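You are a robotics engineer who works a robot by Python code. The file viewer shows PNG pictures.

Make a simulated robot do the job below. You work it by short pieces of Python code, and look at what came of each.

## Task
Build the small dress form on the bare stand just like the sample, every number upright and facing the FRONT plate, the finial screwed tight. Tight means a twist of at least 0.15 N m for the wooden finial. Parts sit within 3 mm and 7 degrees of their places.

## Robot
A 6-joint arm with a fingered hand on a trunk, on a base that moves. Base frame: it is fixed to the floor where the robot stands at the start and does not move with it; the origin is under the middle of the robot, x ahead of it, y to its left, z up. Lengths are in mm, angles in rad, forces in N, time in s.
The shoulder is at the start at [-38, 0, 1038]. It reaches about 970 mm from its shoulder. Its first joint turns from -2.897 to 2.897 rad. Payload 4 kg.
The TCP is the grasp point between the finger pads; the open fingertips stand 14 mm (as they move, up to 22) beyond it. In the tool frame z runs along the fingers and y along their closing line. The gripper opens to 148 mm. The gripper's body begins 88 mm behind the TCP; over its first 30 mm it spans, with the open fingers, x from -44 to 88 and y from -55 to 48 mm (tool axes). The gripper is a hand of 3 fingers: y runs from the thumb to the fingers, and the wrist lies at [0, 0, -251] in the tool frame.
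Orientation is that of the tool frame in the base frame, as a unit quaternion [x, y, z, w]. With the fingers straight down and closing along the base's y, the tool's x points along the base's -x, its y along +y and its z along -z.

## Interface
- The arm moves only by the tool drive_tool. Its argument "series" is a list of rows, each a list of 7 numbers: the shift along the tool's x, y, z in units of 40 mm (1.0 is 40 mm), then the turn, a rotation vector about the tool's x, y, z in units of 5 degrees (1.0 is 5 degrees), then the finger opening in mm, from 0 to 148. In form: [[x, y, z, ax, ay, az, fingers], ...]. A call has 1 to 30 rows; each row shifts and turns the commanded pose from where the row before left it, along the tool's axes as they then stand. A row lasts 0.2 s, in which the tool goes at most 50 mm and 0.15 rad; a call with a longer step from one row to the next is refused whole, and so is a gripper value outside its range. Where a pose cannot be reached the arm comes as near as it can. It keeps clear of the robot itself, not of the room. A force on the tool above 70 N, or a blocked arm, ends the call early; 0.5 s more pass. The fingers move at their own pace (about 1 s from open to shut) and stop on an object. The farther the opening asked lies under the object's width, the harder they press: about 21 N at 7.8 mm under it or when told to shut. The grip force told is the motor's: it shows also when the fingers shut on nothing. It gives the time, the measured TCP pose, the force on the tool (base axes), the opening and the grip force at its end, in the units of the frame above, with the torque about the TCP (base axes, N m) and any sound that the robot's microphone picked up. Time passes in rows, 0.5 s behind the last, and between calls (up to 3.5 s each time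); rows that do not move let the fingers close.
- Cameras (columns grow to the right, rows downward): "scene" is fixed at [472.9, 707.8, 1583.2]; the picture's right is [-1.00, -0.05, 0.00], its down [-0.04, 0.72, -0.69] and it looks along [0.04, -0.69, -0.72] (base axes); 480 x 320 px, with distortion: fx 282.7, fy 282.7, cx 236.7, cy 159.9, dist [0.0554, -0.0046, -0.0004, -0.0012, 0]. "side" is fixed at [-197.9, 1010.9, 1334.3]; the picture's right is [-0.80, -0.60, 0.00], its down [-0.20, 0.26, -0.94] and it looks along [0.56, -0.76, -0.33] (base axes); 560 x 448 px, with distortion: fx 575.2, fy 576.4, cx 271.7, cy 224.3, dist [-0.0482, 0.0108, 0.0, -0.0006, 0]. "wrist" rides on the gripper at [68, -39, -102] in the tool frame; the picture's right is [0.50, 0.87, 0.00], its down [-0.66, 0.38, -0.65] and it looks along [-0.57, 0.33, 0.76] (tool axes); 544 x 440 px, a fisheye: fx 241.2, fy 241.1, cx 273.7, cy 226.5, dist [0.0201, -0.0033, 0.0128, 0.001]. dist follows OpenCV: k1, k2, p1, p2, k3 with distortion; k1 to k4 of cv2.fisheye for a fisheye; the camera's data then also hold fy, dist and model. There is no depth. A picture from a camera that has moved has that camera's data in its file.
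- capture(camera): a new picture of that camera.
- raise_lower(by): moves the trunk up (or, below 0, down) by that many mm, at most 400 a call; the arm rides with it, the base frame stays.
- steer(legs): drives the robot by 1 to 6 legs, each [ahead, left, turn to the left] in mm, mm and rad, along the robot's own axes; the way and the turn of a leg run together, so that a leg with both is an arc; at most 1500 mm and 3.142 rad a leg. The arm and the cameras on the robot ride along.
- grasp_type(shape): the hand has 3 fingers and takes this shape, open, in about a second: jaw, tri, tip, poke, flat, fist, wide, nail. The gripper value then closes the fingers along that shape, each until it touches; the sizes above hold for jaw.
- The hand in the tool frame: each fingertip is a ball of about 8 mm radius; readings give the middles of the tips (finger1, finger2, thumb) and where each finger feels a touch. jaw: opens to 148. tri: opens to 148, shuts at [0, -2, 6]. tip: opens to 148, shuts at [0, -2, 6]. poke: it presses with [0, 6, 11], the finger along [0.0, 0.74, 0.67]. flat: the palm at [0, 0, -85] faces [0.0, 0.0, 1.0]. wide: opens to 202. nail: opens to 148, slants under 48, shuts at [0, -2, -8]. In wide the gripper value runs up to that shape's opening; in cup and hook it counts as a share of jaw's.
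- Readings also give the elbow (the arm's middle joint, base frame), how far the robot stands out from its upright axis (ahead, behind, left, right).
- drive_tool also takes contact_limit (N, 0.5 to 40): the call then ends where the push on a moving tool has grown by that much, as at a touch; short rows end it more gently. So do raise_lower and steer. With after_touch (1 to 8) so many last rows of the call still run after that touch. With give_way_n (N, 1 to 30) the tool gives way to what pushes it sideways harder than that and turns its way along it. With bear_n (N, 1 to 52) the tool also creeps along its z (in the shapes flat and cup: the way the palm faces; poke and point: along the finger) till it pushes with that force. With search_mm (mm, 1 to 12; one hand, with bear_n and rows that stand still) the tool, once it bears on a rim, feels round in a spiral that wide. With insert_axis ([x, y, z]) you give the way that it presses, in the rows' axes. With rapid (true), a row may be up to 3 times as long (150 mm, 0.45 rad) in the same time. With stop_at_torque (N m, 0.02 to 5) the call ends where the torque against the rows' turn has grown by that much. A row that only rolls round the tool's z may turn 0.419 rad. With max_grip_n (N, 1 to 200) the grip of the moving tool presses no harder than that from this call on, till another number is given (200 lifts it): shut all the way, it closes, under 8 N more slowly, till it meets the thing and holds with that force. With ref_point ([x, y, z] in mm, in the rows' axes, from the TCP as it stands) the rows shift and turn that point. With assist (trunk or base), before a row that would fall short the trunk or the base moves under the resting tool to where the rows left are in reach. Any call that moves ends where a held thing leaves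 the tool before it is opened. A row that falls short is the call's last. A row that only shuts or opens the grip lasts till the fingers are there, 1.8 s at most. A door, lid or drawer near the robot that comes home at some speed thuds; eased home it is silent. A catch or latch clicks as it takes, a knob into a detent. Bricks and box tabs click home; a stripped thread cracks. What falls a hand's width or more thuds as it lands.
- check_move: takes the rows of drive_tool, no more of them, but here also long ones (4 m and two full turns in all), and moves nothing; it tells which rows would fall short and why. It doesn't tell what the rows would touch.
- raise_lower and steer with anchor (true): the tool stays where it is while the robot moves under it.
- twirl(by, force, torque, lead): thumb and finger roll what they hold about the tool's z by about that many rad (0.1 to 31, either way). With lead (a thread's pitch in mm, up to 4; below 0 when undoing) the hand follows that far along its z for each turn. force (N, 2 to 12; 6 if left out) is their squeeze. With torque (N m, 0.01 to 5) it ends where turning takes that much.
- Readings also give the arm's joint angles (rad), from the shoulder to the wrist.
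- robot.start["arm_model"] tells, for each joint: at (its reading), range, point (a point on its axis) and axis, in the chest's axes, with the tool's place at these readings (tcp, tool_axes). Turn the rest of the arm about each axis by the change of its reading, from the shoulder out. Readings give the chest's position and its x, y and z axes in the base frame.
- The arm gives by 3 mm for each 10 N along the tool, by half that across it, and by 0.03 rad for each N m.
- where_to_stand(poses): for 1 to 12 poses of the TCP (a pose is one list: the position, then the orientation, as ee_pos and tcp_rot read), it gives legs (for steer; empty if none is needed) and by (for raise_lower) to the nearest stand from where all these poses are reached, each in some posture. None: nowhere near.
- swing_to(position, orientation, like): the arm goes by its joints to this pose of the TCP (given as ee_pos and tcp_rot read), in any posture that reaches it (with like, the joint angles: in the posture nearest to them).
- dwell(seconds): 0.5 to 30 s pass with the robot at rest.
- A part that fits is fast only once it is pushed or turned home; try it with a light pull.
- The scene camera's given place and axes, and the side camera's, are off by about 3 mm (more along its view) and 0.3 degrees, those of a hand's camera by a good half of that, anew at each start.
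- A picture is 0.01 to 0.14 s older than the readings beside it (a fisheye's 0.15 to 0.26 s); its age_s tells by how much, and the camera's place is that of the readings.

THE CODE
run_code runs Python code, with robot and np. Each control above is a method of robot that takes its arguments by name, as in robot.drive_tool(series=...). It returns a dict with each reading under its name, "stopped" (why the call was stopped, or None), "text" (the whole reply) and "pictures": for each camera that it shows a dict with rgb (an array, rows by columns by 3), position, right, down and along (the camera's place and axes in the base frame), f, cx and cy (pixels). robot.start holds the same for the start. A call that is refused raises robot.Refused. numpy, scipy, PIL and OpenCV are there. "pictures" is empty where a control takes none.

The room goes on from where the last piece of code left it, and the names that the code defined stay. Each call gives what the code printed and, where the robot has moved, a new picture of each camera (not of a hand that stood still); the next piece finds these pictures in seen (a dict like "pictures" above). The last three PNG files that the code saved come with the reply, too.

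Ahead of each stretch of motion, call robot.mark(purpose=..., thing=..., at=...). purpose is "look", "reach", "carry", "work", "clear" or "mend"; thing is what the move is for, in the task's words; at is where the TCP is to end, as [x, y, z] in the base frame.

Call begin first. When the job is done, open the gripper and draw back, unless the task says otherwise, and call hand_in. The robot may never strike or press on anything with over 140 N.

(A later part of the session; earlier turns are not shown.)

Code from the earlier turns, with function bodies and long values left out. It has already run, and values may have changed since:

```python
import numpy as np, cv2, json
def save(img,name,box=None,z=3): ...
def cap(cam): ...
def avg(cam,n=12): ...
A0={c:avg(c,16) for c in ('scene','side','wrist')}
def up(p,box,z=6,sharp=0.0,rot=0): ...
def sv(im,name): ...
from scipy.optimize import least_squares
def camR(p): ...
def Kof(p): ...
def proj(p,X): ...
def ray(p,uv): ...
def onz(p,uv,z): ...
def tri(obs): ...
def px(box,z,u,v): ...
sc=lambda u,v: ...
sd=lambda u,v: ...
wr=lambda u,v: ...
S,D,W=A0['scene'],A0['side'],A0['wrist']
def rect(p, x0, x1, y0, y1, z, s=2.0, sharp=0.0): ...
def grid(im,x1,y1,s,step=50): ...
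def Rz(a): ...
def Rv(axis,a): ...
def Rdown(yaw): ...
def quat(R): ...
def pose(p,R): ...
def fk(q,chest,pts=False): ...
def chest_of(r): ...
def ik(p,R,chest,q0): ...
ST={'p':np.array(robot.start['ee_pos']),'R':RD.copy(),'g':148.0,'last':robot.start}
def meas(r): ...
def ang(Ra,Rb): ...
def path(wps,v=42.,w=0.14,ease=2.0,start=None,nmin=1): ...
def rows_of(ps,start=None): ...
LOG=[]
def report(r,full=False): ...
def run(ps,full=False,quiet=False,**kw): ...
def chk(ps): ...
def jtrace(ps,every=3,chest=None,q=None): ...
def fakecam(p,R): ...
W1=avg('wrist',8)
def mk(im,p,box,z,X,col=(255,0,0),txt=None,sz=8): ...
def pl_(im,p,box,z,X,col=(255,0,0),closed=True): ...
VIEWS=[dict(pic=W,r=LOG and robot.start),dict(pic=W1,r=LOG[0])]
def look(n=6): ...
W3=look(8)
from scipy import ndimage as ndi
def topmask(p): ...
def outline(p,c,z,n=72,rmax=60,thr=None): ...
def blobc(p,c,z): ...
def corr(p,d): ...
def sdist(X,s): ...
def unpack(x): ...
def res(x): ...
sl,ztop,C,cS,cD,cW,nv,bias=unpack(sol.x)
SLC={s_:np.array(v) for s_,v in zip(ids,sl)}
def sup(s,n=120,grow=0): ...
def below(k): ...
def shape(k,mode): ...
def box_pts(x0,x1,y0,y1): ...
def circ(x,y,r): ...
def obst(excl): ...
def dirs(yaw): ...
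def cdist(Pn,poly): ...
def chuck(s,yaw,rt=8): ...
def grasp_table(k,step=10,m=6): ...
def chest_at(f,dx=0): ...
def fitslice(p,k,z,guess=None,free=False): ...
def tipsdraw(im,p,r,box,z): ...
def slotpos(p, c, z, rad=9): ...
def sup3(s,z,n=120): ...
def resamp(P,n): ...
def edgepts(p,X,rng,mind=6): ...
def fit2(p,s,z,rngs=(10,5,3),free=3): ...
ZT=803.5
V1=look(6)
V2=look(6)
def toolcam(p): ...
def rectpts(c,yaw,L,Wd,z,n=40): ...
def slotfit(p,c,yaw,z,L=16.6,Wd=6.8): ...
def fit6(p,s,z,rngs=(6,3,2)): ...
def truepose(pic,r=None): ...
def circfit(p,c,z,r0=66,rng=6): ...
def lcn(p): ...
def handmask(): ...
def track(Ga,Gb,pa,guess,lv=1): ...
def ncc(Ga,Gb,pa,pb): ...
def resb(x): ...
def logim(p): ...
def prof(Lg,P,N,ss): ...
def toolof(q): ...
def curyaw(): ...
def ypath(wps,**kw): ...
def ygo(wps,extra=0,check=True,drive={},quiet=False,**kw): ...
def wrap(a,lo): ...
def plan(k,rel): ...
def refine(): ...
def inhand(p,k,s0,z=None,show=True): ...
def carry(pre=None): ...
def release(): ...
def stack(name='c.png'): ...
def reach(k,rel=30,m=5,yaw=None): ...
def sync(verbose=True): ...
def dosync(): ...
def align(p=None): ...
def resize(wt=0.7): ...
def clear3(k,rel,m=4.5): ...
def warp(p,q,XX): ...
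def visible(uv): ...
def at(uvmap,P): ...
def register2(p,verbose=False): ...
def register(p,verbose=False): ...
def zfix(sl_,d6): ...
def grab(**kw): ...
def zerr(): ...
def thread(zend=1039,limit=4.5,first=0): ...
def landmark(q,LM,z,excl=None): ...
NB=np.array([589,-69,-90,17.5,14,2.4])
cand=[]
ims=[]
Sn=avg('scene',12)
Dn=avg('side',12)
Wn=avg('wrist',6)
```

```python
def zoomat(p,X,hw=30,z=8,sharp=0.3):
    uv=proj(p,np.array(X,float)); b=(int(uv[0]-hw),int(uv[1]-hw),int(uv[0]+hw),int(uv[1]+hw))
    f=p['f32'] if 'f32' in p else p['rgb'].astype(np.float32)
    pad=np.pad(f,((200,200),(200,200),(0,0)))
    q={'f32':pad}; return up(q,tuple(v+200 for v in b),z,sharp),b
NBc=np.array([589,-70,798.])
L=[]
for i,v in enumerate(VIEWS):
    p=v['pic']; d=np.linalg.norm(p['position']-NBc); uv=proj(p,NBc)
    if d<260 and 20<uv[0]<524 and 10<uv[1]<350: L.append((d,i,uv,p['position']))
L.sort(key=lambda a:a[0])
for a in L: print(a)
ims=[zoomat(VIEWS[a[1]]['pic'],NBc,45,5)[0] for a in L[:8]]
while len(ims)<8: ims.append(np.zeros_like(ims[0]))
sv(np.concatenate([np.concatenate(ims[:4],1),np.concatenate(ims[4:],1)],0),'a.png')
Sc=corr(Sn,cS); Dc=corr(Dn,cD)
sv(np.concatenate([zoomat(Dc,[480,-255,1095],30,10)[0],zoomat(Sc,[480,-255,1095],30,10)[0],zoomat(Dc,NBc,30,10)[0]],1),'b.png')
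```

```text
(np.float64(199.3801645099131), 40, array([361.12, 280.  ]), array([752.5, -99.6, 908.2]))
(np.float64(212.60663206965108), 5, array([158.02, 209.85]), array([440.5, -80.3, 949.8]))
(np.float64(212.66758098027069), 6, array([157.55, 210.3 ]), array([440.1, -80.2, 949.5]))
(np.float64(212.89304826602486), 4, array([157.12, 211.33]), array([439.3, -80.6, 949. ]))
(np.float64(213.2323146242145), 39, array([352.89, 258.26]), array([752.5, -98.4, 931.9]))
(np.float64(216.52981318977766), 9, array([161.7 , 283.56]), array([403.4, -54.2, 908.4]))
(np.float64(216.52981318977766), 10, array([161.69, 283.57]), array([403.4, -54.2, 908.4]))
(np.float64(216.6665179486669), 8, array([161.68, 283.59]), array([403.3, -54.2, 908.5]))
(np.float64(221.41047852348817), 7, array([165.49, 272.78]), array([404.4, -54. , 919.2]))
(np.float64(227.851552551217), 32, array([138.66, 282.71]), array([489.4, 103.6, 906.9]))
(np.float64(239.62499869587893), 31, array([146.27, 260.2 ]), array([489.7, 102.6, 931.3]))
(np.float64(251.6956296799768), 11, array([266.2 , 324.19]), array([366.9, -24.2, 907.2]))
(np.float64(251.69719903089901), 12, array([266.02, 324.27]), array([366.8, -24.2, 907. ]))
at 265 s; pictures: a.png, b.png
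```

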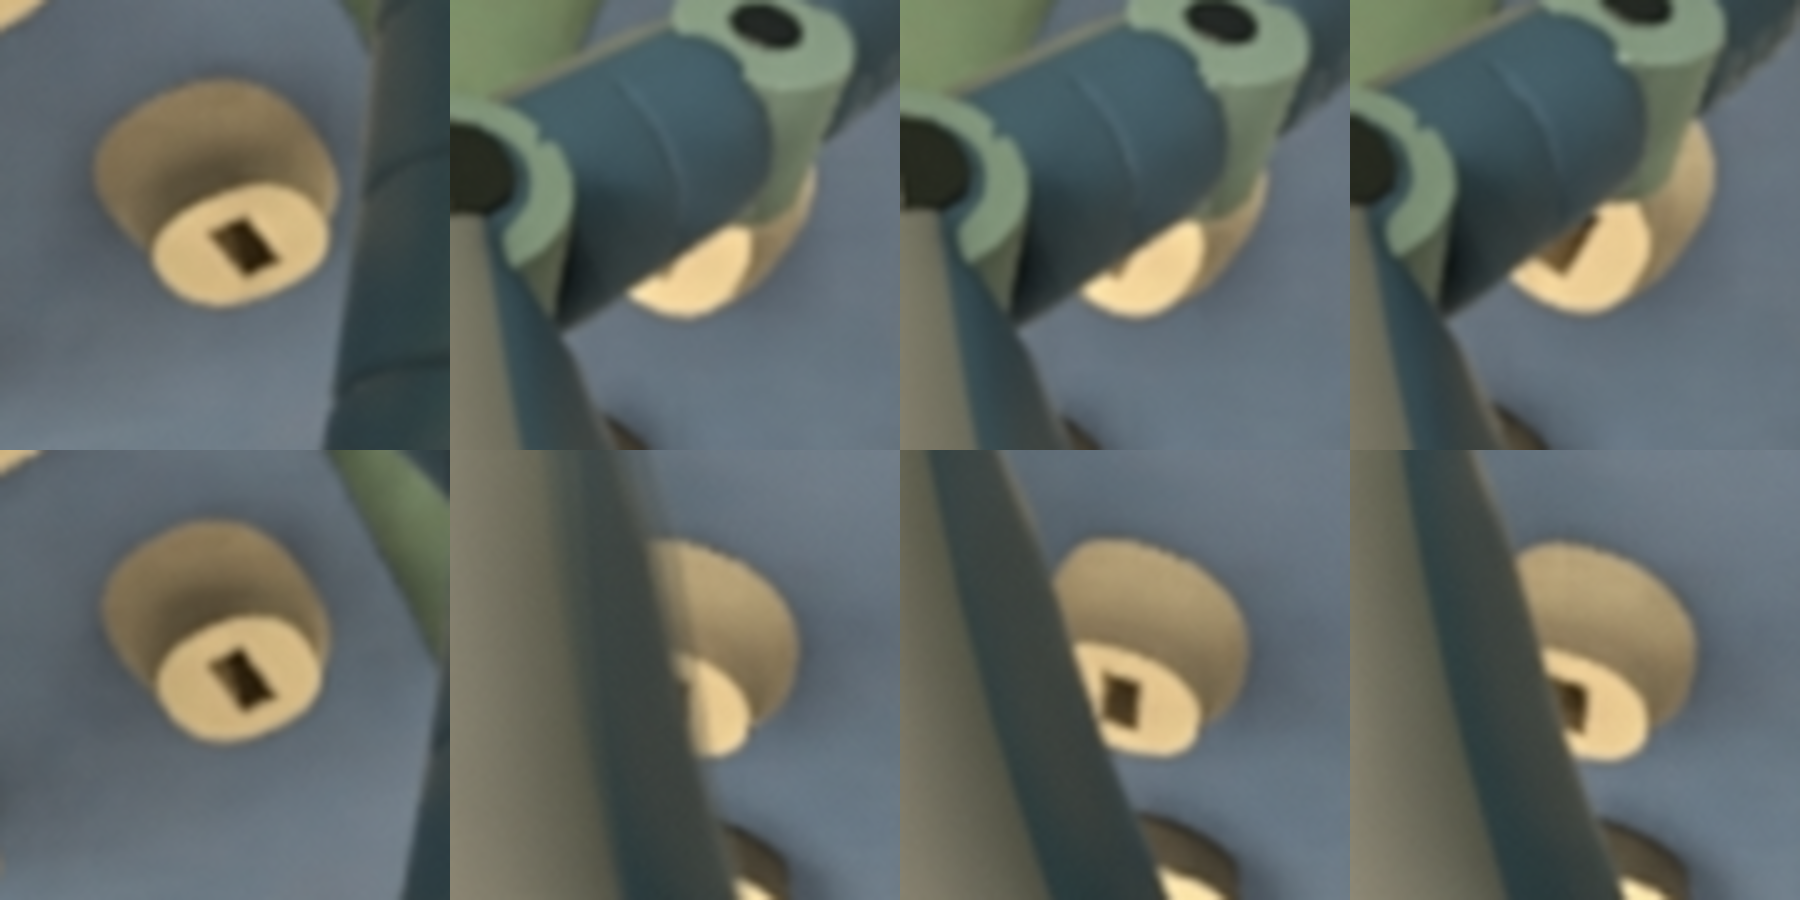

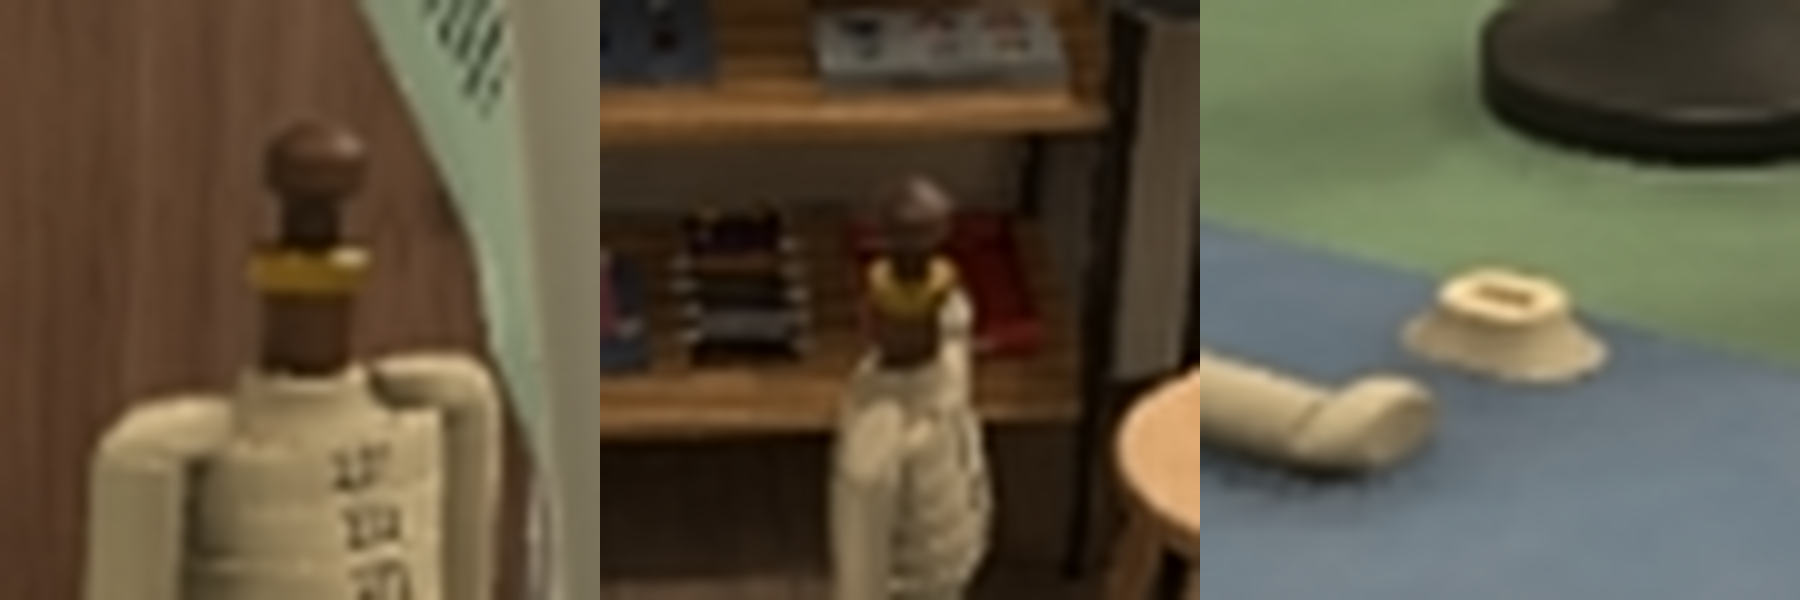

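```python
L=[]
for i,v in enumerate(VIEWS):
    p=v['pic']; d=np.linalg.norm(p['position']-NBc); uv=proj(p,NBc)
    if d<420 and 20<uv[0]<524 and 10<uv[1]<350: L.append((round(d),i,uv.round(),p['position']))
L.sort(key=lambda a:a[0])
for a in L: print(a)
ids=[40,39,9,7,32,31,11]
def R_(p,z): return rect(p,589-36,589+36,-70-30,-70+30,z,4.5)
sv(np.concatenate([np.concatenate([R_(VIEWS[i]['pic'],z) for i in ids],1) for z in (803.5,789.3)],0),'a.png')
ims=[zoomat(VIEWS[a[1]]['pic'],NBc,30,5)[0] for a in L[9:33]]
while len(ims)<24: ims.append(np.zeros_like(ims[0]))
sv(np.concatenate([np.concatenate(ims[i:i+6],1) for i in range(0,24,6)],0),'b.png')
```

```text
(199, 40, array([361., 280.]), array([752.5, -99.6, 908.2]))
(213, 4, array([157., 211.]), array([439.3, -80.6, 949. ]))
(213, 5, array([158., 210.]), array([440.5, -80.3, 949.8]))
(213, 6, array([158., 210.]), array([440.1, -80.2, 949.5]))
(213, 39, array([353., 258.]), array([752.5, -98.4, 931.9]))
(217, 8, array([162., 284.]), array([403.3, -54.2, 908.5]))
(217, 9, array([162., 284.]), array([403.4, -54.2, 908.4]))
(217, 10, array([162., 284.]), array([403.4, -54.2, 908.4]))
(221, 7, array([165., 273.]), array([404.4, -54. , 919.2]))
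(228, 32, array([139., 283.]), array([489.4, 103.6, 906.9]))
(240, 31, array([146., 260.]), array([489.7, 102.6, 931.3]))
(252, 11, array([266., 324.]), array([366.9, -24.2, 907.2]))
(252, 12, array([266., 324.]), array([366.8, -24.2, 907. ]))
(321, 52, array([220., 346.]), array([725.2, 198.6, 907.8]))
(327, 51, array([221., 329.]), array([727.8, 194.5, 930.7]))
(346, 20, array([299., 337.]), array([468.1, 225.2, 931. ]))
(360, 3, array([237., 191.]), array([ 397.3,  -15.4, 1097.9]))
(381, 1, array([485., 162.]), array([ 269.8, -173.7,  979.1]))
(388, 38, array([144.,  25.]), array([ 704.7, -210. , 1140.8]))
(398, 61, array([ 43., 295.]), array([444.7, 284.8, 907.8]))
(401, 60, array([ 51., 281.]), array([447.7, 281.6, 930.2]))
Traceback (most recent call last):
  File "code95", line 13, in <module>
    sv(np.concatenate([np.concatenate(ims[i:i+6],1) for i in range(0,24,6)],0),'b.png')
                       ~~~~~~~~~~~~~~^^^^^^^^^^^^^^
ValueError: all the input array dimensions except for the concatenation axis must match exactly, but along dimension 0, the array at index 0 has size 300 and the array at index 3 has size 295
at 265 s; pictures: a.png
```

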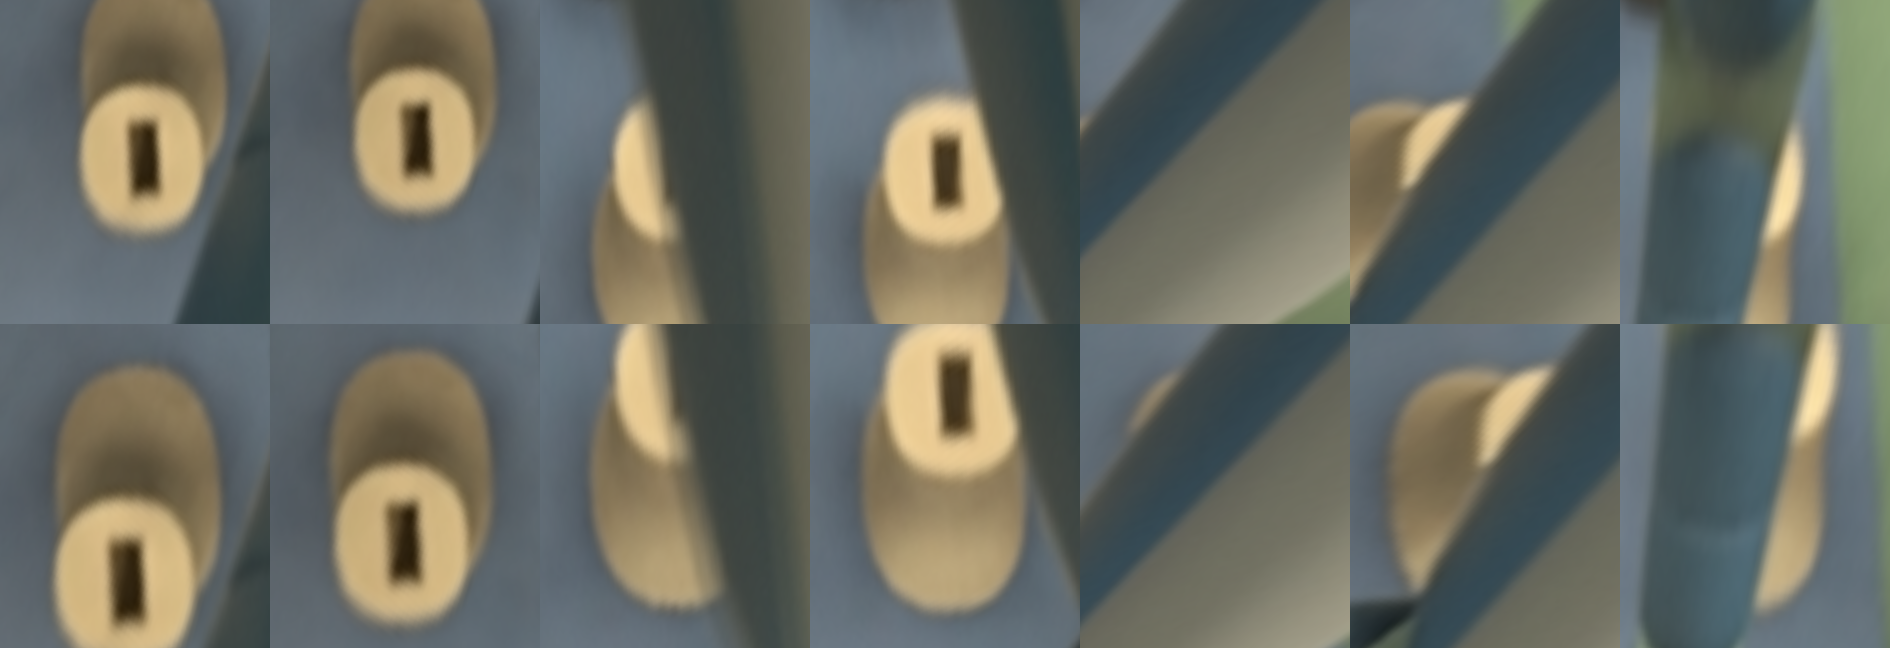

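```python
for i,r in enumerate(LOG):
    if 'touch' in r: print(i,r['time_s'],'z',r['ee_pos'][2],'w',r['gripper_width'],'gf',r['grasp_force'],'F',r['ft_force'],np.hypot(*np.array(r['fingertips'])[:,:2].T).round(1),np.array(r['fingertips'])[:,2],r['touch'])
print({k:np.round(v,1).tolist() for k,v in SLC.items()})
```

```text
7 25.4 z 805.2 w 65.4 gf 1.1 F [0.4, -1.2, -0.9] [41.7 40.8 40.1] [5.6 6.4 5.5] [[31.0, 18.6, 4.6], [-28.0, 19.5, 5.4], [2.7, -34.0, 4.9]]
8 26.2 z 805.1 w 64.2 gf 5.0 F [-0.1, -0.2, 0.1] [41.6 39.5 38.7] [6.  6.7 6. ] [[31.0, 17.3, 5.1], [-27.7, 19.0, 5.9], [3.2, -33.4, 4.8]]
9 29.3 z 1153.0 w 64.6 gf 5.1 F [-0.9, -0.4, -1.3] [42.3 39.5 38.6] [6.6 6.7 4.5] [[29.7, 17.6, 5.4], [-28.2, 20.0, 5.3], [3.7, -33.8, 4.5]]
10 30.9 z 1148.6 w 64.2 gf 5.2 F [0.5, 0.0, 0.0] [42.3 39.5 38.6] [6.6 6.7 4.5] [[29.9, 18.4, 4.5], [-27.6, 20.0, 5.4], [3.1, -33.0, 5.0]]
11 32.3 z 1141.2 w 64.2 gf 5.3 F [-0.1, -0.5, -0.4] [42.3 39.5 38.6] [6.6 6.7 4.5] [[30.0, 18.2, 4.6], [-28.3, 20.4, 4.4], [3.5, -32.9, 4.5]]
12 33.6 z 1134.3 w 64.5 gf 4.5 F [-0.1, -0.5, 0.0] [41.8 39.5 38.6] [5.4 6.1 4.5] [[31.0, 18.3, 5.0], [-28.1, 20.2, 4.7], [2.5, -33.0, 4.9]]
13 35.5 z 1109.4 w 63.7 gf 4.9 F [-0.2, 0.2, 0.0] [42.1 39.5 39.4] [5.6 6.1 6.2] [[30.7, 18.4, 5.5], [-27.6, 19.8, 5.1], [2.9, -33.6, 4.3]]
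14 39.0 z 1039.4 w 63.7 gf 5.0 F [0.1, -0.4, 0.1] [42.1 39.5 39.4] [5.6 6.1 6.2] [[31.1, 18.1, 5.1], [-27.8, 20.2, 5.0], [2.8, -33.0, 5.0]]
17 47.9 z 805.1 w 66.5 gf 2.0 F [0.1, -0.4, -0.5] [42.  40.3 40.8] [5.9 5.8 5.5] [[32.5, 17.7, 6.3], [-28.8, 20.2, 6.3], [3.4, -35.5, 6.2]]
18 52.7 z 1142.9 w 66.4 gf 4.6 F [-0.4, 0.6, 0.4] [41.6 40.4 40.8] [5.8 6.2 5.5] [[32.7, 17.7, 5.3], [-28.2, 19.5, 4.7], [3.4, -35.8, 6.3]]
19 57.8 z 1039.0 w 66.3 gf 4.6 F [0.2, 1.5, 0.0] [41.9 40.4 40.8] [6.  6.2 5.5] [[32.2, 17.2, 4.7], [-28.3, 19.5, 5.5], [2.3, -36.3, 5.4]]
22 67.9 z 805.9 w 65.0 gf 4.8 F [0.3, 0.5, 0.4] [39.6 38.5 40.2] [5.6 5.8 6.1] [[29.9, 16.7, 6.0], [-27.9, 19.0, 5.9], [3.2, -34.7, 6.9]]
23 73.7 z 1141.6 w 64.7 gf 4.6 F [-0.5, 0.2, -0.2] [40.3 39.3 40.2] [5.4 4.9 6.1] [[30.4, 17.2, 5.9], [-27.8, 19.0, 6.6], [2.3, -33.8, 5.9]]
24 78.7 z 1039.6 w 63.8 gf 4.8 F [0.2, -0.7, -0.2] [41.9 38.7 40.2] [6.  6.1 6.1] [[31.4, 17.4, 7.0], [-26.1, 19.9, 6.0], [2.2, -34.5, 7.1]]
27 88.8 z 805.9 w 60.8 gf 5.0 F [0.4, 0.4, 0.5] [38.4 38.3 38.5] [6.2 5.6 6.2] [[28.3, 14.9, 7.1], [-26.5, 17.6, 6.8], [3.3, -32.6, 7.2]]
28 94.9 z 1141.3 w 61.1 gf 5.3 F [0.3, -1.0, -0.1] [38.4 37.5 37.5] [6.2 5.6 4.7] [[28.8, 15.6, 7.3], [-25.5, 18.3, 7.2], [3.1, -32.8, 7.4]]
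29 99.9 z 1038.8 w 60.4 gf 5.6 F [0.6, -0.5, -1.1] [38.1 37.3 38.6] [5.5 4.4 6.3] [[27.6, 15.2, 7.1], [-25.8, 17.7, 5.7], [3.0, -33.2, 7.5]]
32 108.2 z 805.2 w 52.6 gf 5.2 F [0.8, -0.2, 1.4] [33.5 33.  32.8] [6.1 5.1 4.8] [[24.2, 14.1, 8.1], [-22.8, 16.7, 7.2], [3.5, -27.7, 6.5]]
33 112.2 z 1140.1 w 52.1 gf 5.2 F [0.0, 0.7, 0.5] [33.5 33.1 32.8] [6.1 5.9 4.8] [[24.6, 14.7, 6.7], [-22.9, 16.1, 7.3], [3.0, -27.1, 7.1]]
37 124.7 z 805.9 w 50.5 gf 4.7 F [-0.5, -0.5, -0.2] [31.9 30.2 32.2] [4.9 4.1 4.5] [[21.7, 13.8, 6.3], [-19.3, 15.8, 5.2], [1.2, -24.9, 4.2]]
38 130.4 z 1140.1 w 48.2 gf 4.9 F [-0.8, 0.8, -0.8] [31.9 30.7 31.8] [4.9 5.3 5.9] [[21.5, 13.6, 6.6], [-20.2, 16.5, 4.7], [2.0, -25.1, 6.2]]
39 135.5 z 1037.5 w 48.0 gf 5.0 F [0.5, -0.5, -0.6] [31.6 30.7 31.8] [6.3 5.3 5.9] [[22.4, 13.3, 6.5], [-20.0, 15.3, 5.9], [1.8, -25.2, 5.9]]
42 143.8 z 804.1 w 53.3 gf 5.0 F [0.2, 0.2, -0.4] [32.5 32.4 32.8] [4.5 5.5 4.7] [[23.3, 13.5, 5.1], [-22.2, 14.9, 4.1], [3.1, -27.7, 3.8]]
43 147.9 z 1140.6 w 51.7 gf 5.1 F [-0.4, -0.1, 0.4] [32.5 32.4 33.2] [4.5 5.5 6.5] [[22.9, 13.5, 4.7], [-22.3, 15.0, 4.7], [3.2, -28.0, 4.5]]
44 152.9 z 1037.5 w 51.1 gf 4.7 F [-0.3, 1.6, 0.9] [32.5 31.5 33.2] [4.5 5.4 6.5] [[24.2, 13.1, 5.2], [-20.5, 14.7, 3.7], [3.1, -28.7, 4.5]]
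47 161.2 z 804.1 w 55.2 gf 4.9 F [-0.2, 0.1, -1.7] [35.8 35.5 35.2] [7.4 5.7 6.2] [[25.7, 15.3, 5.3], [-25.5, 15.9, 4.3], [2.0, -29.7, 3.8]]
48 165.0 z 1141.7 w 55.2 gf 5.3 F [0.2, 0.5, -0.2] [35.8 34.8 35.2] [7.4 4.9 6.2] [[26.1, 15.0, 4.5], [-23.8, 16.7, 3.4], [1.9, -29.0, 4.1]]
49 170.1 z 1037.2 w 55.2 gf 4.1 F [0.5, 0.4, -0.5] [35.8 34.8 35.2] [7.4 4.9 6.2] [[26.0, 14.6, 5.4], [-23.8, 16.8, 4.0], [2.4, -28.4, 3.4]]
52 178.7 z 805.4 w 61.6 gf 4.8 F [0.0, -0.8, -0.4] [37.3 38.2 38.3] [6.2 4.7 5.4] [[27.4, 16.3, 4.7], [-27.3, 17.8, 4.0], [2.4, -32.8, 4.1]]
53 183.1 z 1141.4 w 60.8 gf 5.1 F [0.5, -0.8, -0.4] [37.3 38.  36.7] [6.2 6.5 4.9] [[27.2, 16.0, 5.3], [-26.6, 17.5, 4.5], [2.3, -31.9, 4.5]]
54 188.1 z 1039.5 w 61.0 gf 4.3 F [0.8, -0.2, -0.7] [37.3 37.2 38.6] [6.2 5.7 5.4] [[29.3, 16.0, 5.8], [-26.7, 18.2, 5.1], [2.1, -32.1, 3.9]]
57 196.5 z 804.6 w 62.4 gf 5.1 F [0.0, -0.4, 0.0] [39.3 37.7 40. ] [6.3 6.1 5.6] [[29.4, 16.8, 5.1], [-26.7, 17.7, 6.4], [2.9, -33.1, 6.1]]
58 200.5 z 1141.3 w 62.9 gf 5.3 F [0.1, 0.2, 0.2] [39.3 37.3 38.8] [6.3 4.8 6.2] [[28.9, 16.8, 4.7], [-26.2, 18.3, 6.0], [2.7, -34.0, 5.9]]
59 205.5 z 1038.6 w 63.3 gf 5.5 F [-0.9, -0.2, 0.7] [38.9 38.8 40.2] [5.3 5.6 5.9] [[28.4, 15.7, 5.1], [-27.2, 18.0, 5.7], [3.5, -33.5, 5.9]]
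62 214.9 z 805.2 w 60.7 gf 4.9 F [-0.6, -0.9, 1.1] [38.2 37.1 37.8] [6.  6.2 5.6] [[28.1, 16.3, 6.5], [-26.1, 18.0, 7.4], [2.6, -33.8, 6.2]]
63 220.1 z 1141.3 w 60.3 gf 5.1 F [-0.6, -0.4, 0.2] [38.2 37.2 37.8] [6.  4.8 5.6] [[29.3, 14.9, 6.2], [-26.0, 19.3, 6.1], [3.5, -33.7, 6.3]]
64 225.1 z 1038.7 w 60.3 gf 4.9 F [-0.2, -0.5, 2.3] [38.2 35.9 37.8] [6.  4.9 5.6] [[28.6, 15.4, 5.7], [-25.5, 18.7, 5.5], [2.1, -33.0, 7.5]]
67 234.1 z 805.1 w 57.0 gf 4.6 F [0.3, -0.5, 0.8] [35.7 33.9 35.8] [6.5 5.  5. ] [[25.3, 15.5, 6.1], [-24.2, 17.5, 7.1], [3.6, -30.9, 7.0]]
68 238.9 z 1139.3 w 56.7 gf 5.6 F [-0.2, -0.1, -0.5] [37.1 32.9 34.8] [5.8 4.8 5.1] [[27.5, 15.8, 6.4], [-23.4, 18.3, 6.9], [4.1, -29.7, 5.8]]
69 244.0 z 1054.6 w 56.3 gf 5.1 F [0.7, -0.3, 0.9] [37.1 32.9 34.8] [5.8 4.8 5.1] [[28.2, 15.7, 6.5], [-22.7, 18.4, 7.1], [3.1, -29.9, 5.7]]
72 253.5 z 805.1 w 49.8 gf 5.1 F [-0.2, 0.0, 1.0] [30.3 31.  34.1] [4.5 4.5 6.6] [[23.9, 9.9, 5.9], [-23.6, 10.2, 5.4], [0.1, -28.2, 7.2]]
73 258.8 z 1142.4 w 49.2 gf 5.1 F [0.0, 0.1, -0.9] [30.1 30.4 34.1] [4.8 5.4 6.6] [[25.0, 8.9, 5.3], [-25.0, 9.1, 7.5], [0.4, -28.4, 7.1]]
74 263.1 z 1067.6 w 49.2 gf 5.1 F [-0.2, -0.3, -0.2] [30.1 29.6 34.1] [4.8 5.6 6.6] [[24.9, 9.1, 6.0], [-25.5, 8.9, 7.7], [0.3, -28.8, 6.7]]
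{232: [442.1, -32.3, -69.8, 43.8, 28.5, 2.4], 194: [470.0, 39.3, 98.2, 37.1, 25.5, 2.4], 240: [495.1, 157.5, -133.4, 44.4, 29.0, 2.4], 193: [560.1, 78.4, -83.6, 32.1, 21.4, 2.4], 238: [619.9, 173.3, 14.1, 42.1, 28.0, 2.4], 223: [712.9, 124.0, 196.3, 40.4, 27.5, 2.3], 216: [702.3, 208.1, -83.3, 39.9, 28.0, 2.4], 178: [689.0, -60.3, 84.7, 33.4, 22.3, 2.4], 221: [504.9, 362.8, -87.0, 42.7, 25.4, 2.3], 229: [519.6, 273.8, -72.5, 46.4, 21.8, 2.4], 169: [434.4, 287.5, 10.3, 31.4, 20.8, 2.4], 219: [699.6, 299.5, 15.3, 37.9, 25.7, 2.4], 227: [701.0, 392.7, 84.5, 47.0, 19.0, 2.4]}
at 265 s; pictures: none, as the robot has not moved
```

```python
def inh(i,k):
    p=VIEWS[i]['pic']; T=toolcam(p); z=ZT-805.1; best=None
    for yw in (30,-30,150,-150,90,-90,60,-60,0,120):
        try:
            s,e,n=fit2(T,np.r_[0,0,yw,SLC[k][3:]],z,(10,5,2),free=3)
            if best is None or (e/n)<best[0]: best=(e/n,s)
        except Exception as ex: pass
    s=best[1]; d6=fit6(T,s,z,(3,2)); return d6
for k,ids in [(219,(28,29,30)),(193,(32,33)),(169,(36,37,38)),(178,(40,41,42)),(194,(44,45,46)),(227,(65,66,67))]:
    for i in ids: print(k,i,VIEWS[i]['r']['time_s'],inh(i,k))
sv(np.concatenate([up(VIEWS[i]['pic'],(190,100,370,280),5) for i in (32,33)],1),'a.png')
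```

```text
219 28 88.8 (array([ -5.53,   2.04,  -2.81, -28.91,   1.07,  -0.81]), 0.07)
219 29 94.9 (array([ -5.89,   2.27,  -2.77, -29.28,   0.66,   0.16]), 0.07)
219 30 99.9 (array([ -6.01,   1.61,  -2.9 , 150.47,   1.8 ,   0.01]), 0.07)
193 32 108.2 (array([ -5.36,   2.82,  -1.61, 151.36,  -0.22,   0.02]), 0.07)
193 33 112.2 (array([ -5.62,   3.  ,  -1.96, -29.19,  -0.03,   1.3 ]), 0.06)
169 36 124.7 (array([ -4.78,   4.1 ,  -0.91, -20.27,  -0.27,  -0.09]), 0.09)
169 37 130.4 (array([ -4.52,   4.78,  -1.59, -19.81,  -0.02,   0.77]), 0.11)
169 38 135.5 (array([ -4.68,   4.46,  -1.64, -19.79,  -0.01,   0.62]), 0.11)
178 40 143.8 (array([ -6.67,   0.74,   1.42, -28.96,  -0.18,   1.83]), 0.13)
178 41 147.9 (array([ -6.87,   1.28,   0.75, -29.17,  -0.11,   1.38]), 0.14)
178 42 152.9 (array([ -6.47,   0.82,  -0.28, -27.22,   0.07,  -2.11]), 0.12)
194 44 161.2 (array([ -6.7 ,   1.44,   2.32, -33.74,  -1.07,   5.38]), 0.14)
194 45 165.0 (array([ -7.04,   1.39,   2.55, -32.9 ,  -0.92,   4.8 ]), 0.16)
194 46 170.1 (array([ -6.63,   1.82,   1.52, -31.47,  -1.02,   2.78]), 0.19)
227 65 253.5 (array([-47.08, -25.51,  40.05,  20.07, -62.46, -54.52]), 0.0)
227 66 258.8 (array([-0.81, -9.38, -0.96, 90.19, -4.03,  1.69]), 0.15)
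227 67 263.1 (array([-91.26,  -2.75,  85.92,  27.74, -38.66,  29.17]), 0.0)
at 265 s; pictures: a.png
```

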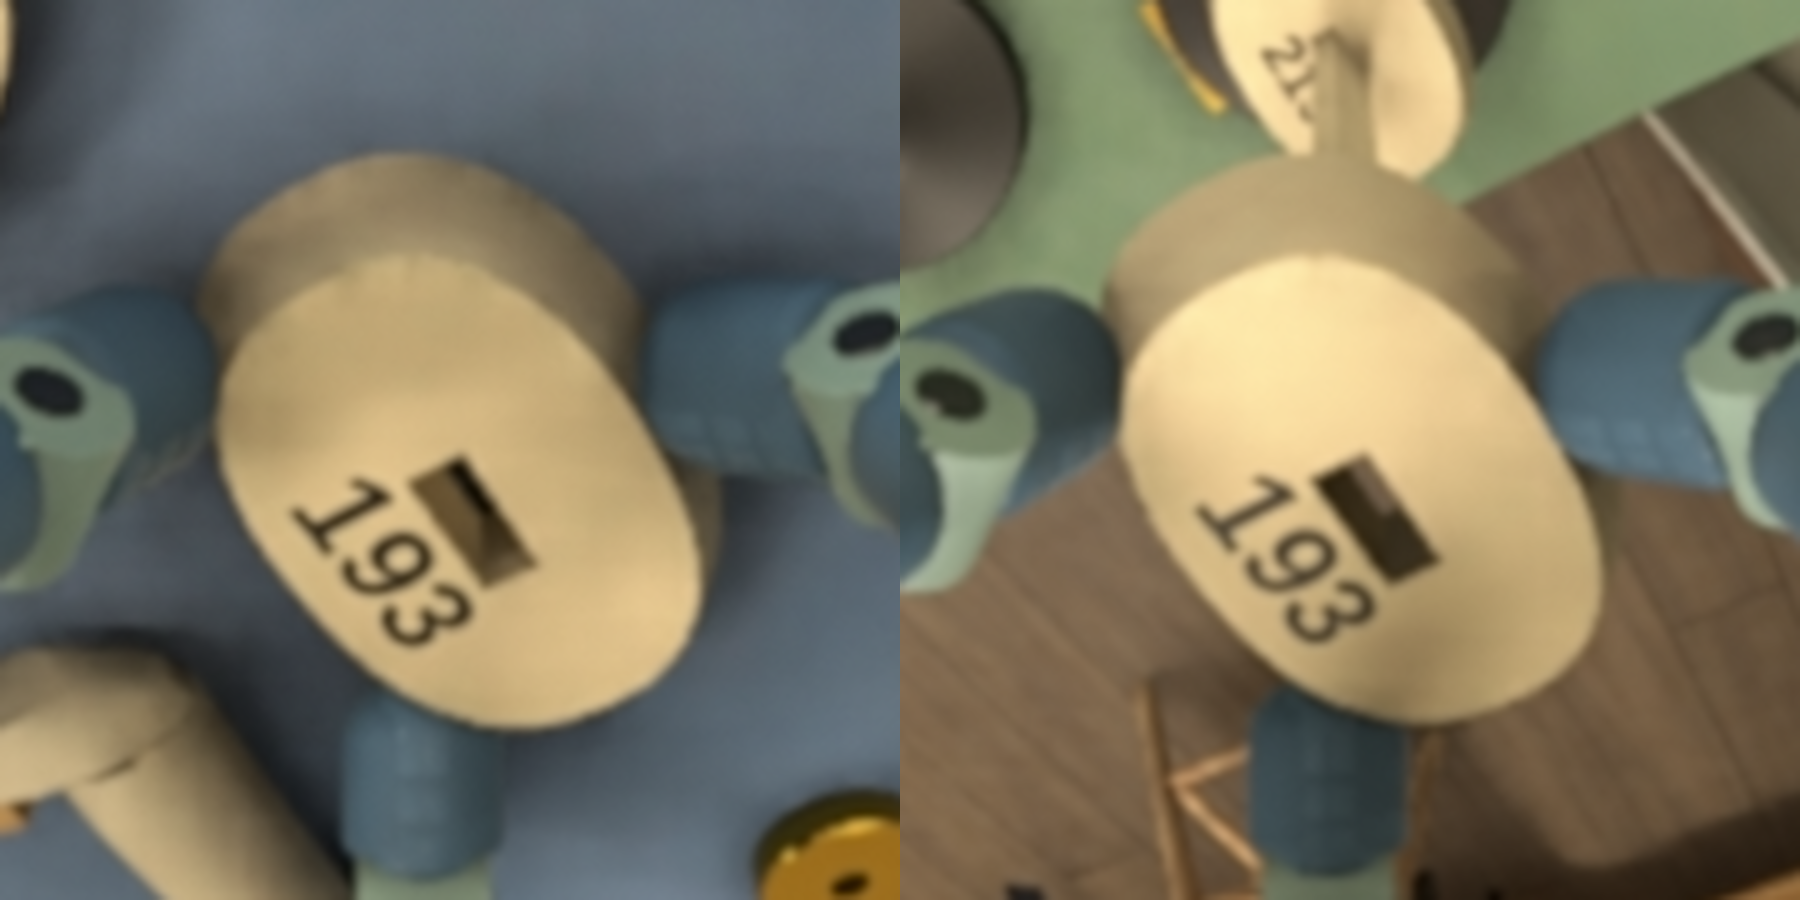

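```python
def foot_fit(p,s,z,side,rngs=(3,2,1.5)):
    s=np.array(s,float)
    for rg in rngs:
        X=resamp(sup3(s,z,400),160); v=p['position'][:2]-s[:2]; v/=np.linalg.norm(v)
        T=np.roll(X,-1,0)-np.roll(X,1,0); N=np.stack([T[:,1],-T[:,0]],-1); N/=np.linalg.norm(N,axis=1,keepdims=True)
        if ((X[:,:2]-s[:2])*N).sum()<0: N=-N
        uv=proj(p,X); un=proj(p,X+np.c_[N,np.zeros(len(N))]*0.5)-uv; t=np.roll(uv,-1,0)-np.roll(uv,1,0); n=np.stack([t[:,1],-t[:,0]],-1); n/=np.linalg.norm(n,axis=1,keepdims=True); n*=np.sign((n*un).sum(1))[:,None]
        ss=np.arange(-rg-2,rg+2.01,.1); Q=uv[:,None]+n[:,None]*ss[None,:,None]; f=p['f32']
        val=ndi.map_coordinates(f[...,0]*0.6+f[...,1]*0.4,[Q[...,1],Q[...,0]],order=3); g=-ndi.gaussian_filter1d(val,5,axis=1,order=1)[:,20:-20]
        j=g.argmax(1); ok=(j>0)&(j<g.shape[1]-1)&(N@v>side); o=uv+n*ss[20:-20][j][:,None]; Xo=onz(p,o[ok],z)
        so=least_squares(lambda x:np.r_[sdist(Xo,np.r_[x[:2],s[2],x[2:4],s[5]])[0],(x[2]-s[3])*0.05],[s[0],s[1],s[3],s[4]],loss='cauchy',f_scale=.2); s[[0,1,3,4]]=so.x
    return s,o[ok],np.median(np.abs(so.fun))
ims=[]
for i,c in [(40,(589.5,-71.6)),(39,(593.6,-72.3)),(7,(587,-70.3))]:
    p=VIEWS[i]['pic']; sl_=slotfit(p,np.array(c),-87,803.5)
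    st,o1,e1=foot_fit(p,[*sl_[:2],-87.5,16.7,13.7,2.3],803.5,-2); sf,o2,e2=foot_fit(p,[*sl_[:2],-87.5,27.5,18.3,2.3],789.3,-0.25)
    print(i,'slot',sl_,'\n  top',st,e1,'off',(st[:2]-sl_[:2])@Rz(-87.5)[:2,:2],'\n  foot',sf,e2,'off',(sf[:2]-sl_[:2])@Rz(-87.5)[:2,:2])
    im,b=zoomat(p,NBc,36,9); pl_(im,p,b,9,sup3(st,803.5)); pl_(im,p,b,9,sup3(sf,789.3),(0,255,0)); pl_(im,p,b,9,rectpts(sl_[:2],sl_[2],sl_[3],sl_[4],803.5),(0,255,255)); ims.append(im)
sv(np.concatenate(ims,1),'a.png')
for k,i in [(223,51),(221,56),(229,60),(227,64)]:
    p=VIEWS[i]['pic']; s=fit2(p,SLC[k],ZT,(6,3,2),free=5)[0]; fv=Rz(s[2])[:2,0]; best=None
    for o in np.arange(-9,7,.5):
        P=np.array([[a,b] for a in np.linspace(-2.8,2.8,7) for b in np.linspace(-7,7,11)])@Rz(s[2])[:2,:2].T+s[:2]+o*fv
        uv=proj(p,np.c_[P,np.full(len(P),ZT)]); v=np.percentile(ndi.map_coordinates(p['f32'][...,0],[uv[:,1],uv[:,0]],order=1),90)
        if best is None or v<best[0]: best=(v,o)
    sl_=slotfit(p,s[:2]+best[1]*fv,s[2],ZT); print(k,s,'centre-slot (front, side)',(s[:2]-sl_[:2])@Rz(s[2])[:2,:2])
```

```text
40 slot [590.03 -71.9  -86.91  15.82   6.3 ] 
  top [589.86 -71.44 -87.5   16.18  13.51   2.3 ] 0.08808589445159785 off [-0.46 -0.15] 
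  foot [587.35 -70.64 -87.5   28.32  18.32   2.3 ] 0.10026836542833177 off [-1.37 -2.62]
39 slot [594.11 -72.52 -86.3   15.36   6.02] 
  top [593.91 -72.13 -87.5   15.72  13.27   2.3 ] 0.08759998924956021 off [-0.39 -0.18] 
  foot [591.92 -71.27 -87.5   27.22  18.01   2.3 ] 0.0971363459080208 off [-1.34 -2.13]
7 slot [586.86 -70.28 -87.82  15.73   6.08] 
  top [586.97 -69.93 -87.5   16.02  13.47   2.3 ] 0.01937665700654744 off [-0.34  0.12] 
  foot [589.52 -69.75 -87.5   28.17  18.27   2.3 ] 0.12463271647332447 off [-0.41  2.67]
223 [712.51 124.02 196.03  39.87  26.96   2.32] centre-slot (front, side) [ 2.07 -0.23]
221 [504.86 362.74 -86.93  42.36  24.98   2.33] centre-slot (front, side) [ 0.38 -0.26]
229 [519.62 273.81 -72.46  45.95  21.43   2.4 ] centre-slot (front, side) [-0.94 -0.21]
227 [701.03 392.68  84.5   46.92  18.99   2.4 ] centre-slot (front, side) [-0.87 -0.16]
at 265 s; pictures: a.png
```

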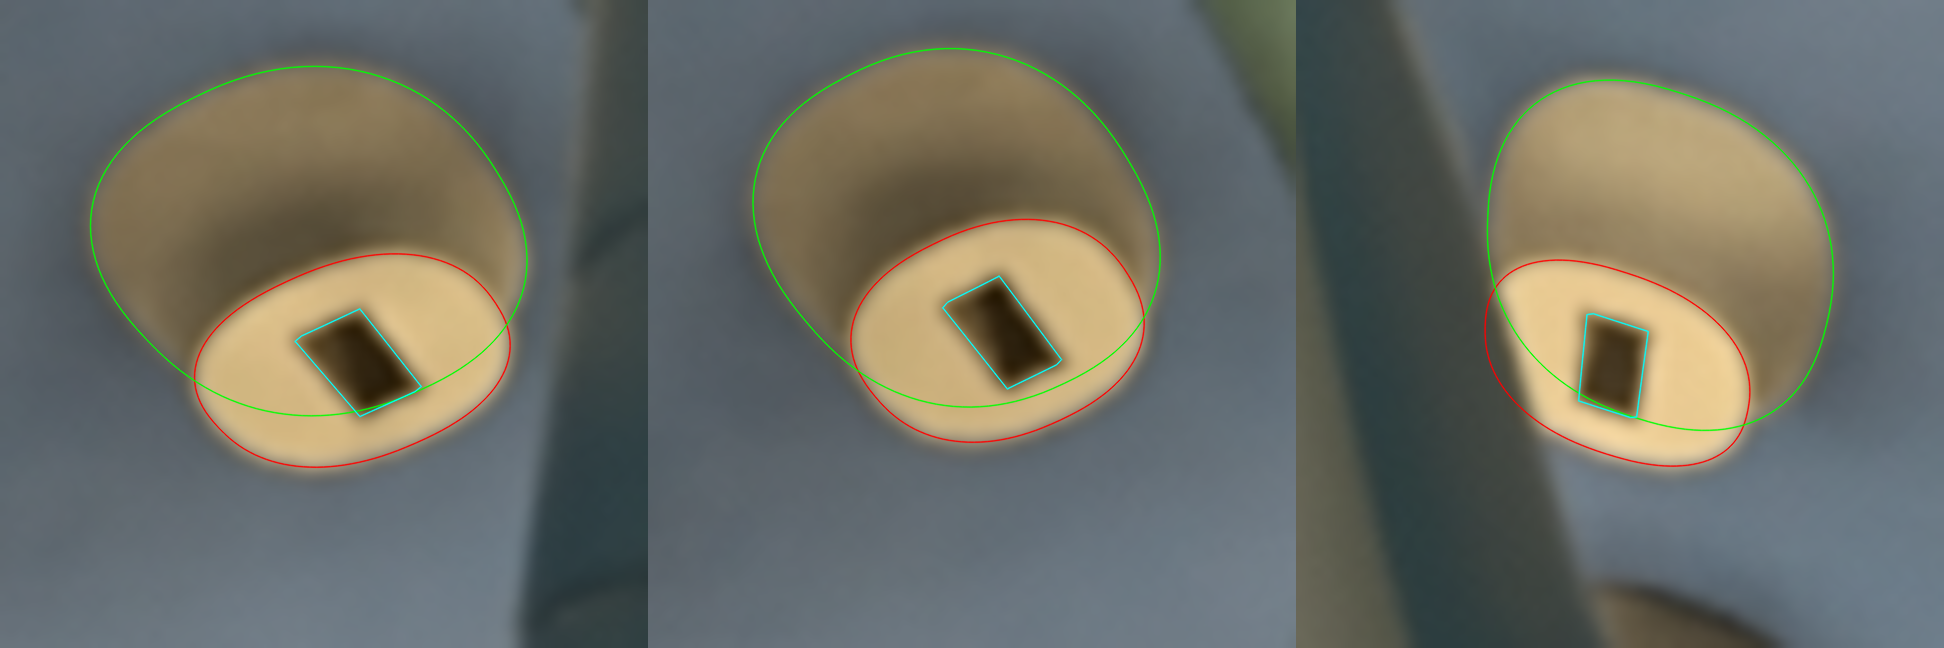

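```python
robot_nb=np.array([588.5,-71.0,-87.3])
def tdir(yaw,phi): a=np.radians(180-phi+yaw); return np.array([np.cos(a),np.sin(a)])
yw=robot_nb[2]+270-210; c=robot_nb[:2]-13*tdir(yw,-30); print(yw,c)
robot.mark(purpose='reach',thing='neck base',at=[c[0],c[1],806.5])
y0=ST['yaw']; a=np.array([660,-195.]); mid=0.45*a+0.55*c
r=ygo([([*a,1130],y0+0.15*(yw-y0),None),([*mid,990],y0+0.6*(yw-y0),50),([*c,855],yw-0.03*(yw-y0),50),([*c,828],yw,50)],extra=1,w=8.4)
p=look(6); sv(up(p,(150,50,400,300),4),'a.png')
```

```text
-27.30000000000001 [601.49 -70.39]
t 268.2 stop: None | pos [600.2 -69.4 828.3] err [-1.29  0.99  0.3 ] rot err deg [-0.28 -0.17  0.01]
   F [0.1, -0.5, -0.8] T [0.0, -0.02, 0.0] w 49.7 gf 0.2 tips [[29.1, 17.4, 6.8], [-28.1, 15.8, 6.0], [0.5, -33.2, 6.0]] q [0.291, 0.454, 0.0, 2.0, 0.093, 0.524, -1.459]
    {"joints allow a turn about the tool's z of": [4.363, -1.571]}
at 268 s; pictures: scene, wrist, side, a.png
```

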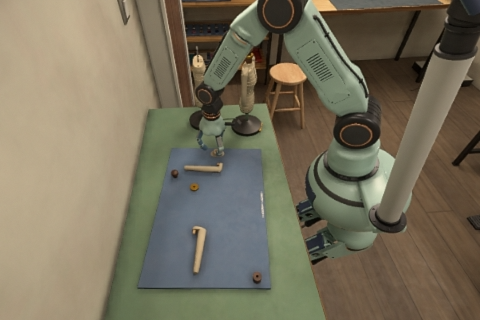

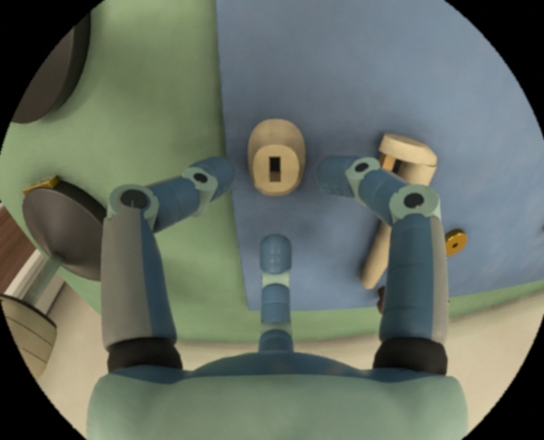

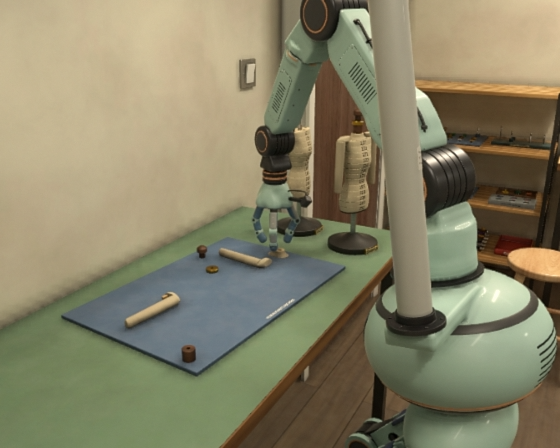

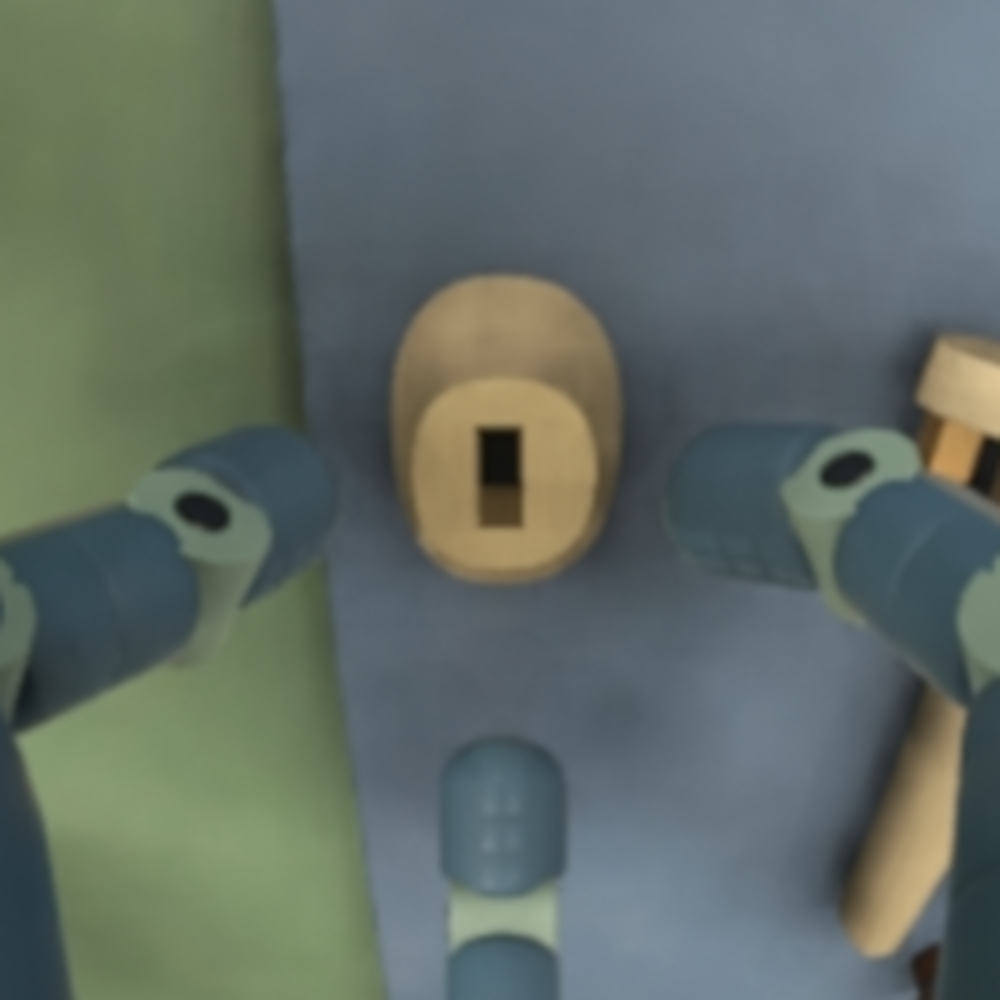

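```python
PNB=VIEWS[-1]['pic']; p=PNB
for zt in (803.5,802.5):
    c_=onz(p,px((150,50),4,501,477),zt)[:2]; sl_=slotfit(p,c_,-87,zt)
    st,o1,e1=foot_fit(p,[*sl_[:2],sl_[2],16.3,13.6,2.3],zt,-2,(2,1.5,1)); sf,o2,e2=foot_fit(p,[*sl_[:2],sl_[2],25.5,18.3,2.3],zt-14.2,-0.5,(3,2,1.5))
    print('slot',sl_,'\n  top',st,e1,'off',(st[:2]-sl_[:2])@Rz(-87.5)[:2,:2],'\n  foot',sf,e2,'off',(sf[:2]-sl_[:2])@Rz(-87.5)[:2,:2])
im,b=zoomat(p,NBc,45,9); pl_(im,p,b,9,sup3(st,zt)); pl_(im,p,b,9,sup3(sf,zt-14.2),(0,255,0)); pl_(im,p,b,9,rectpts(sl_[:2],sl_[2],sl_[3],sl_[4],zt),(0,255,255))
sv(np.concatenate([im,zoomat(p,NBc,45,9)[0]],1),'a.png')
print(toolof(p)[0],truepose(p)[0],ST['p'])
sv(zoomat(p,[585,10,803],50,12)[0],'b.png')
```

```text
slot [587.92 -69.65 -86.83  16.6    6.2 ] 
  top [587.83 -69.15 -86.83  15.86  13.49   2.3 ] 0.06681394575538456 off [-0.51 -0.07] 
  foot [587.95 -68.72 -86.83  26.91  18.24   2.3 ] 0.08630623791522399 off [-0.93  0.07]
slot [588.44 -69.62 -86.65  16.72   6.27] 
  top [588.34 -69.12 -86.65  15.98  13.6    2.3 ] 0.06962165345671995 off [-0.5  -0.08] 
  foot [588.43 -68.69 -86.65  27.13  18.37   2.3 ] 0.09069709842119353 off [-0.93  0.03]
[601.05 -69.15 826.95] [600.58 -69.3  827.59] [601.49 -70.39 828.  ]
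at 268 s; pictures: a.png, b.png
```

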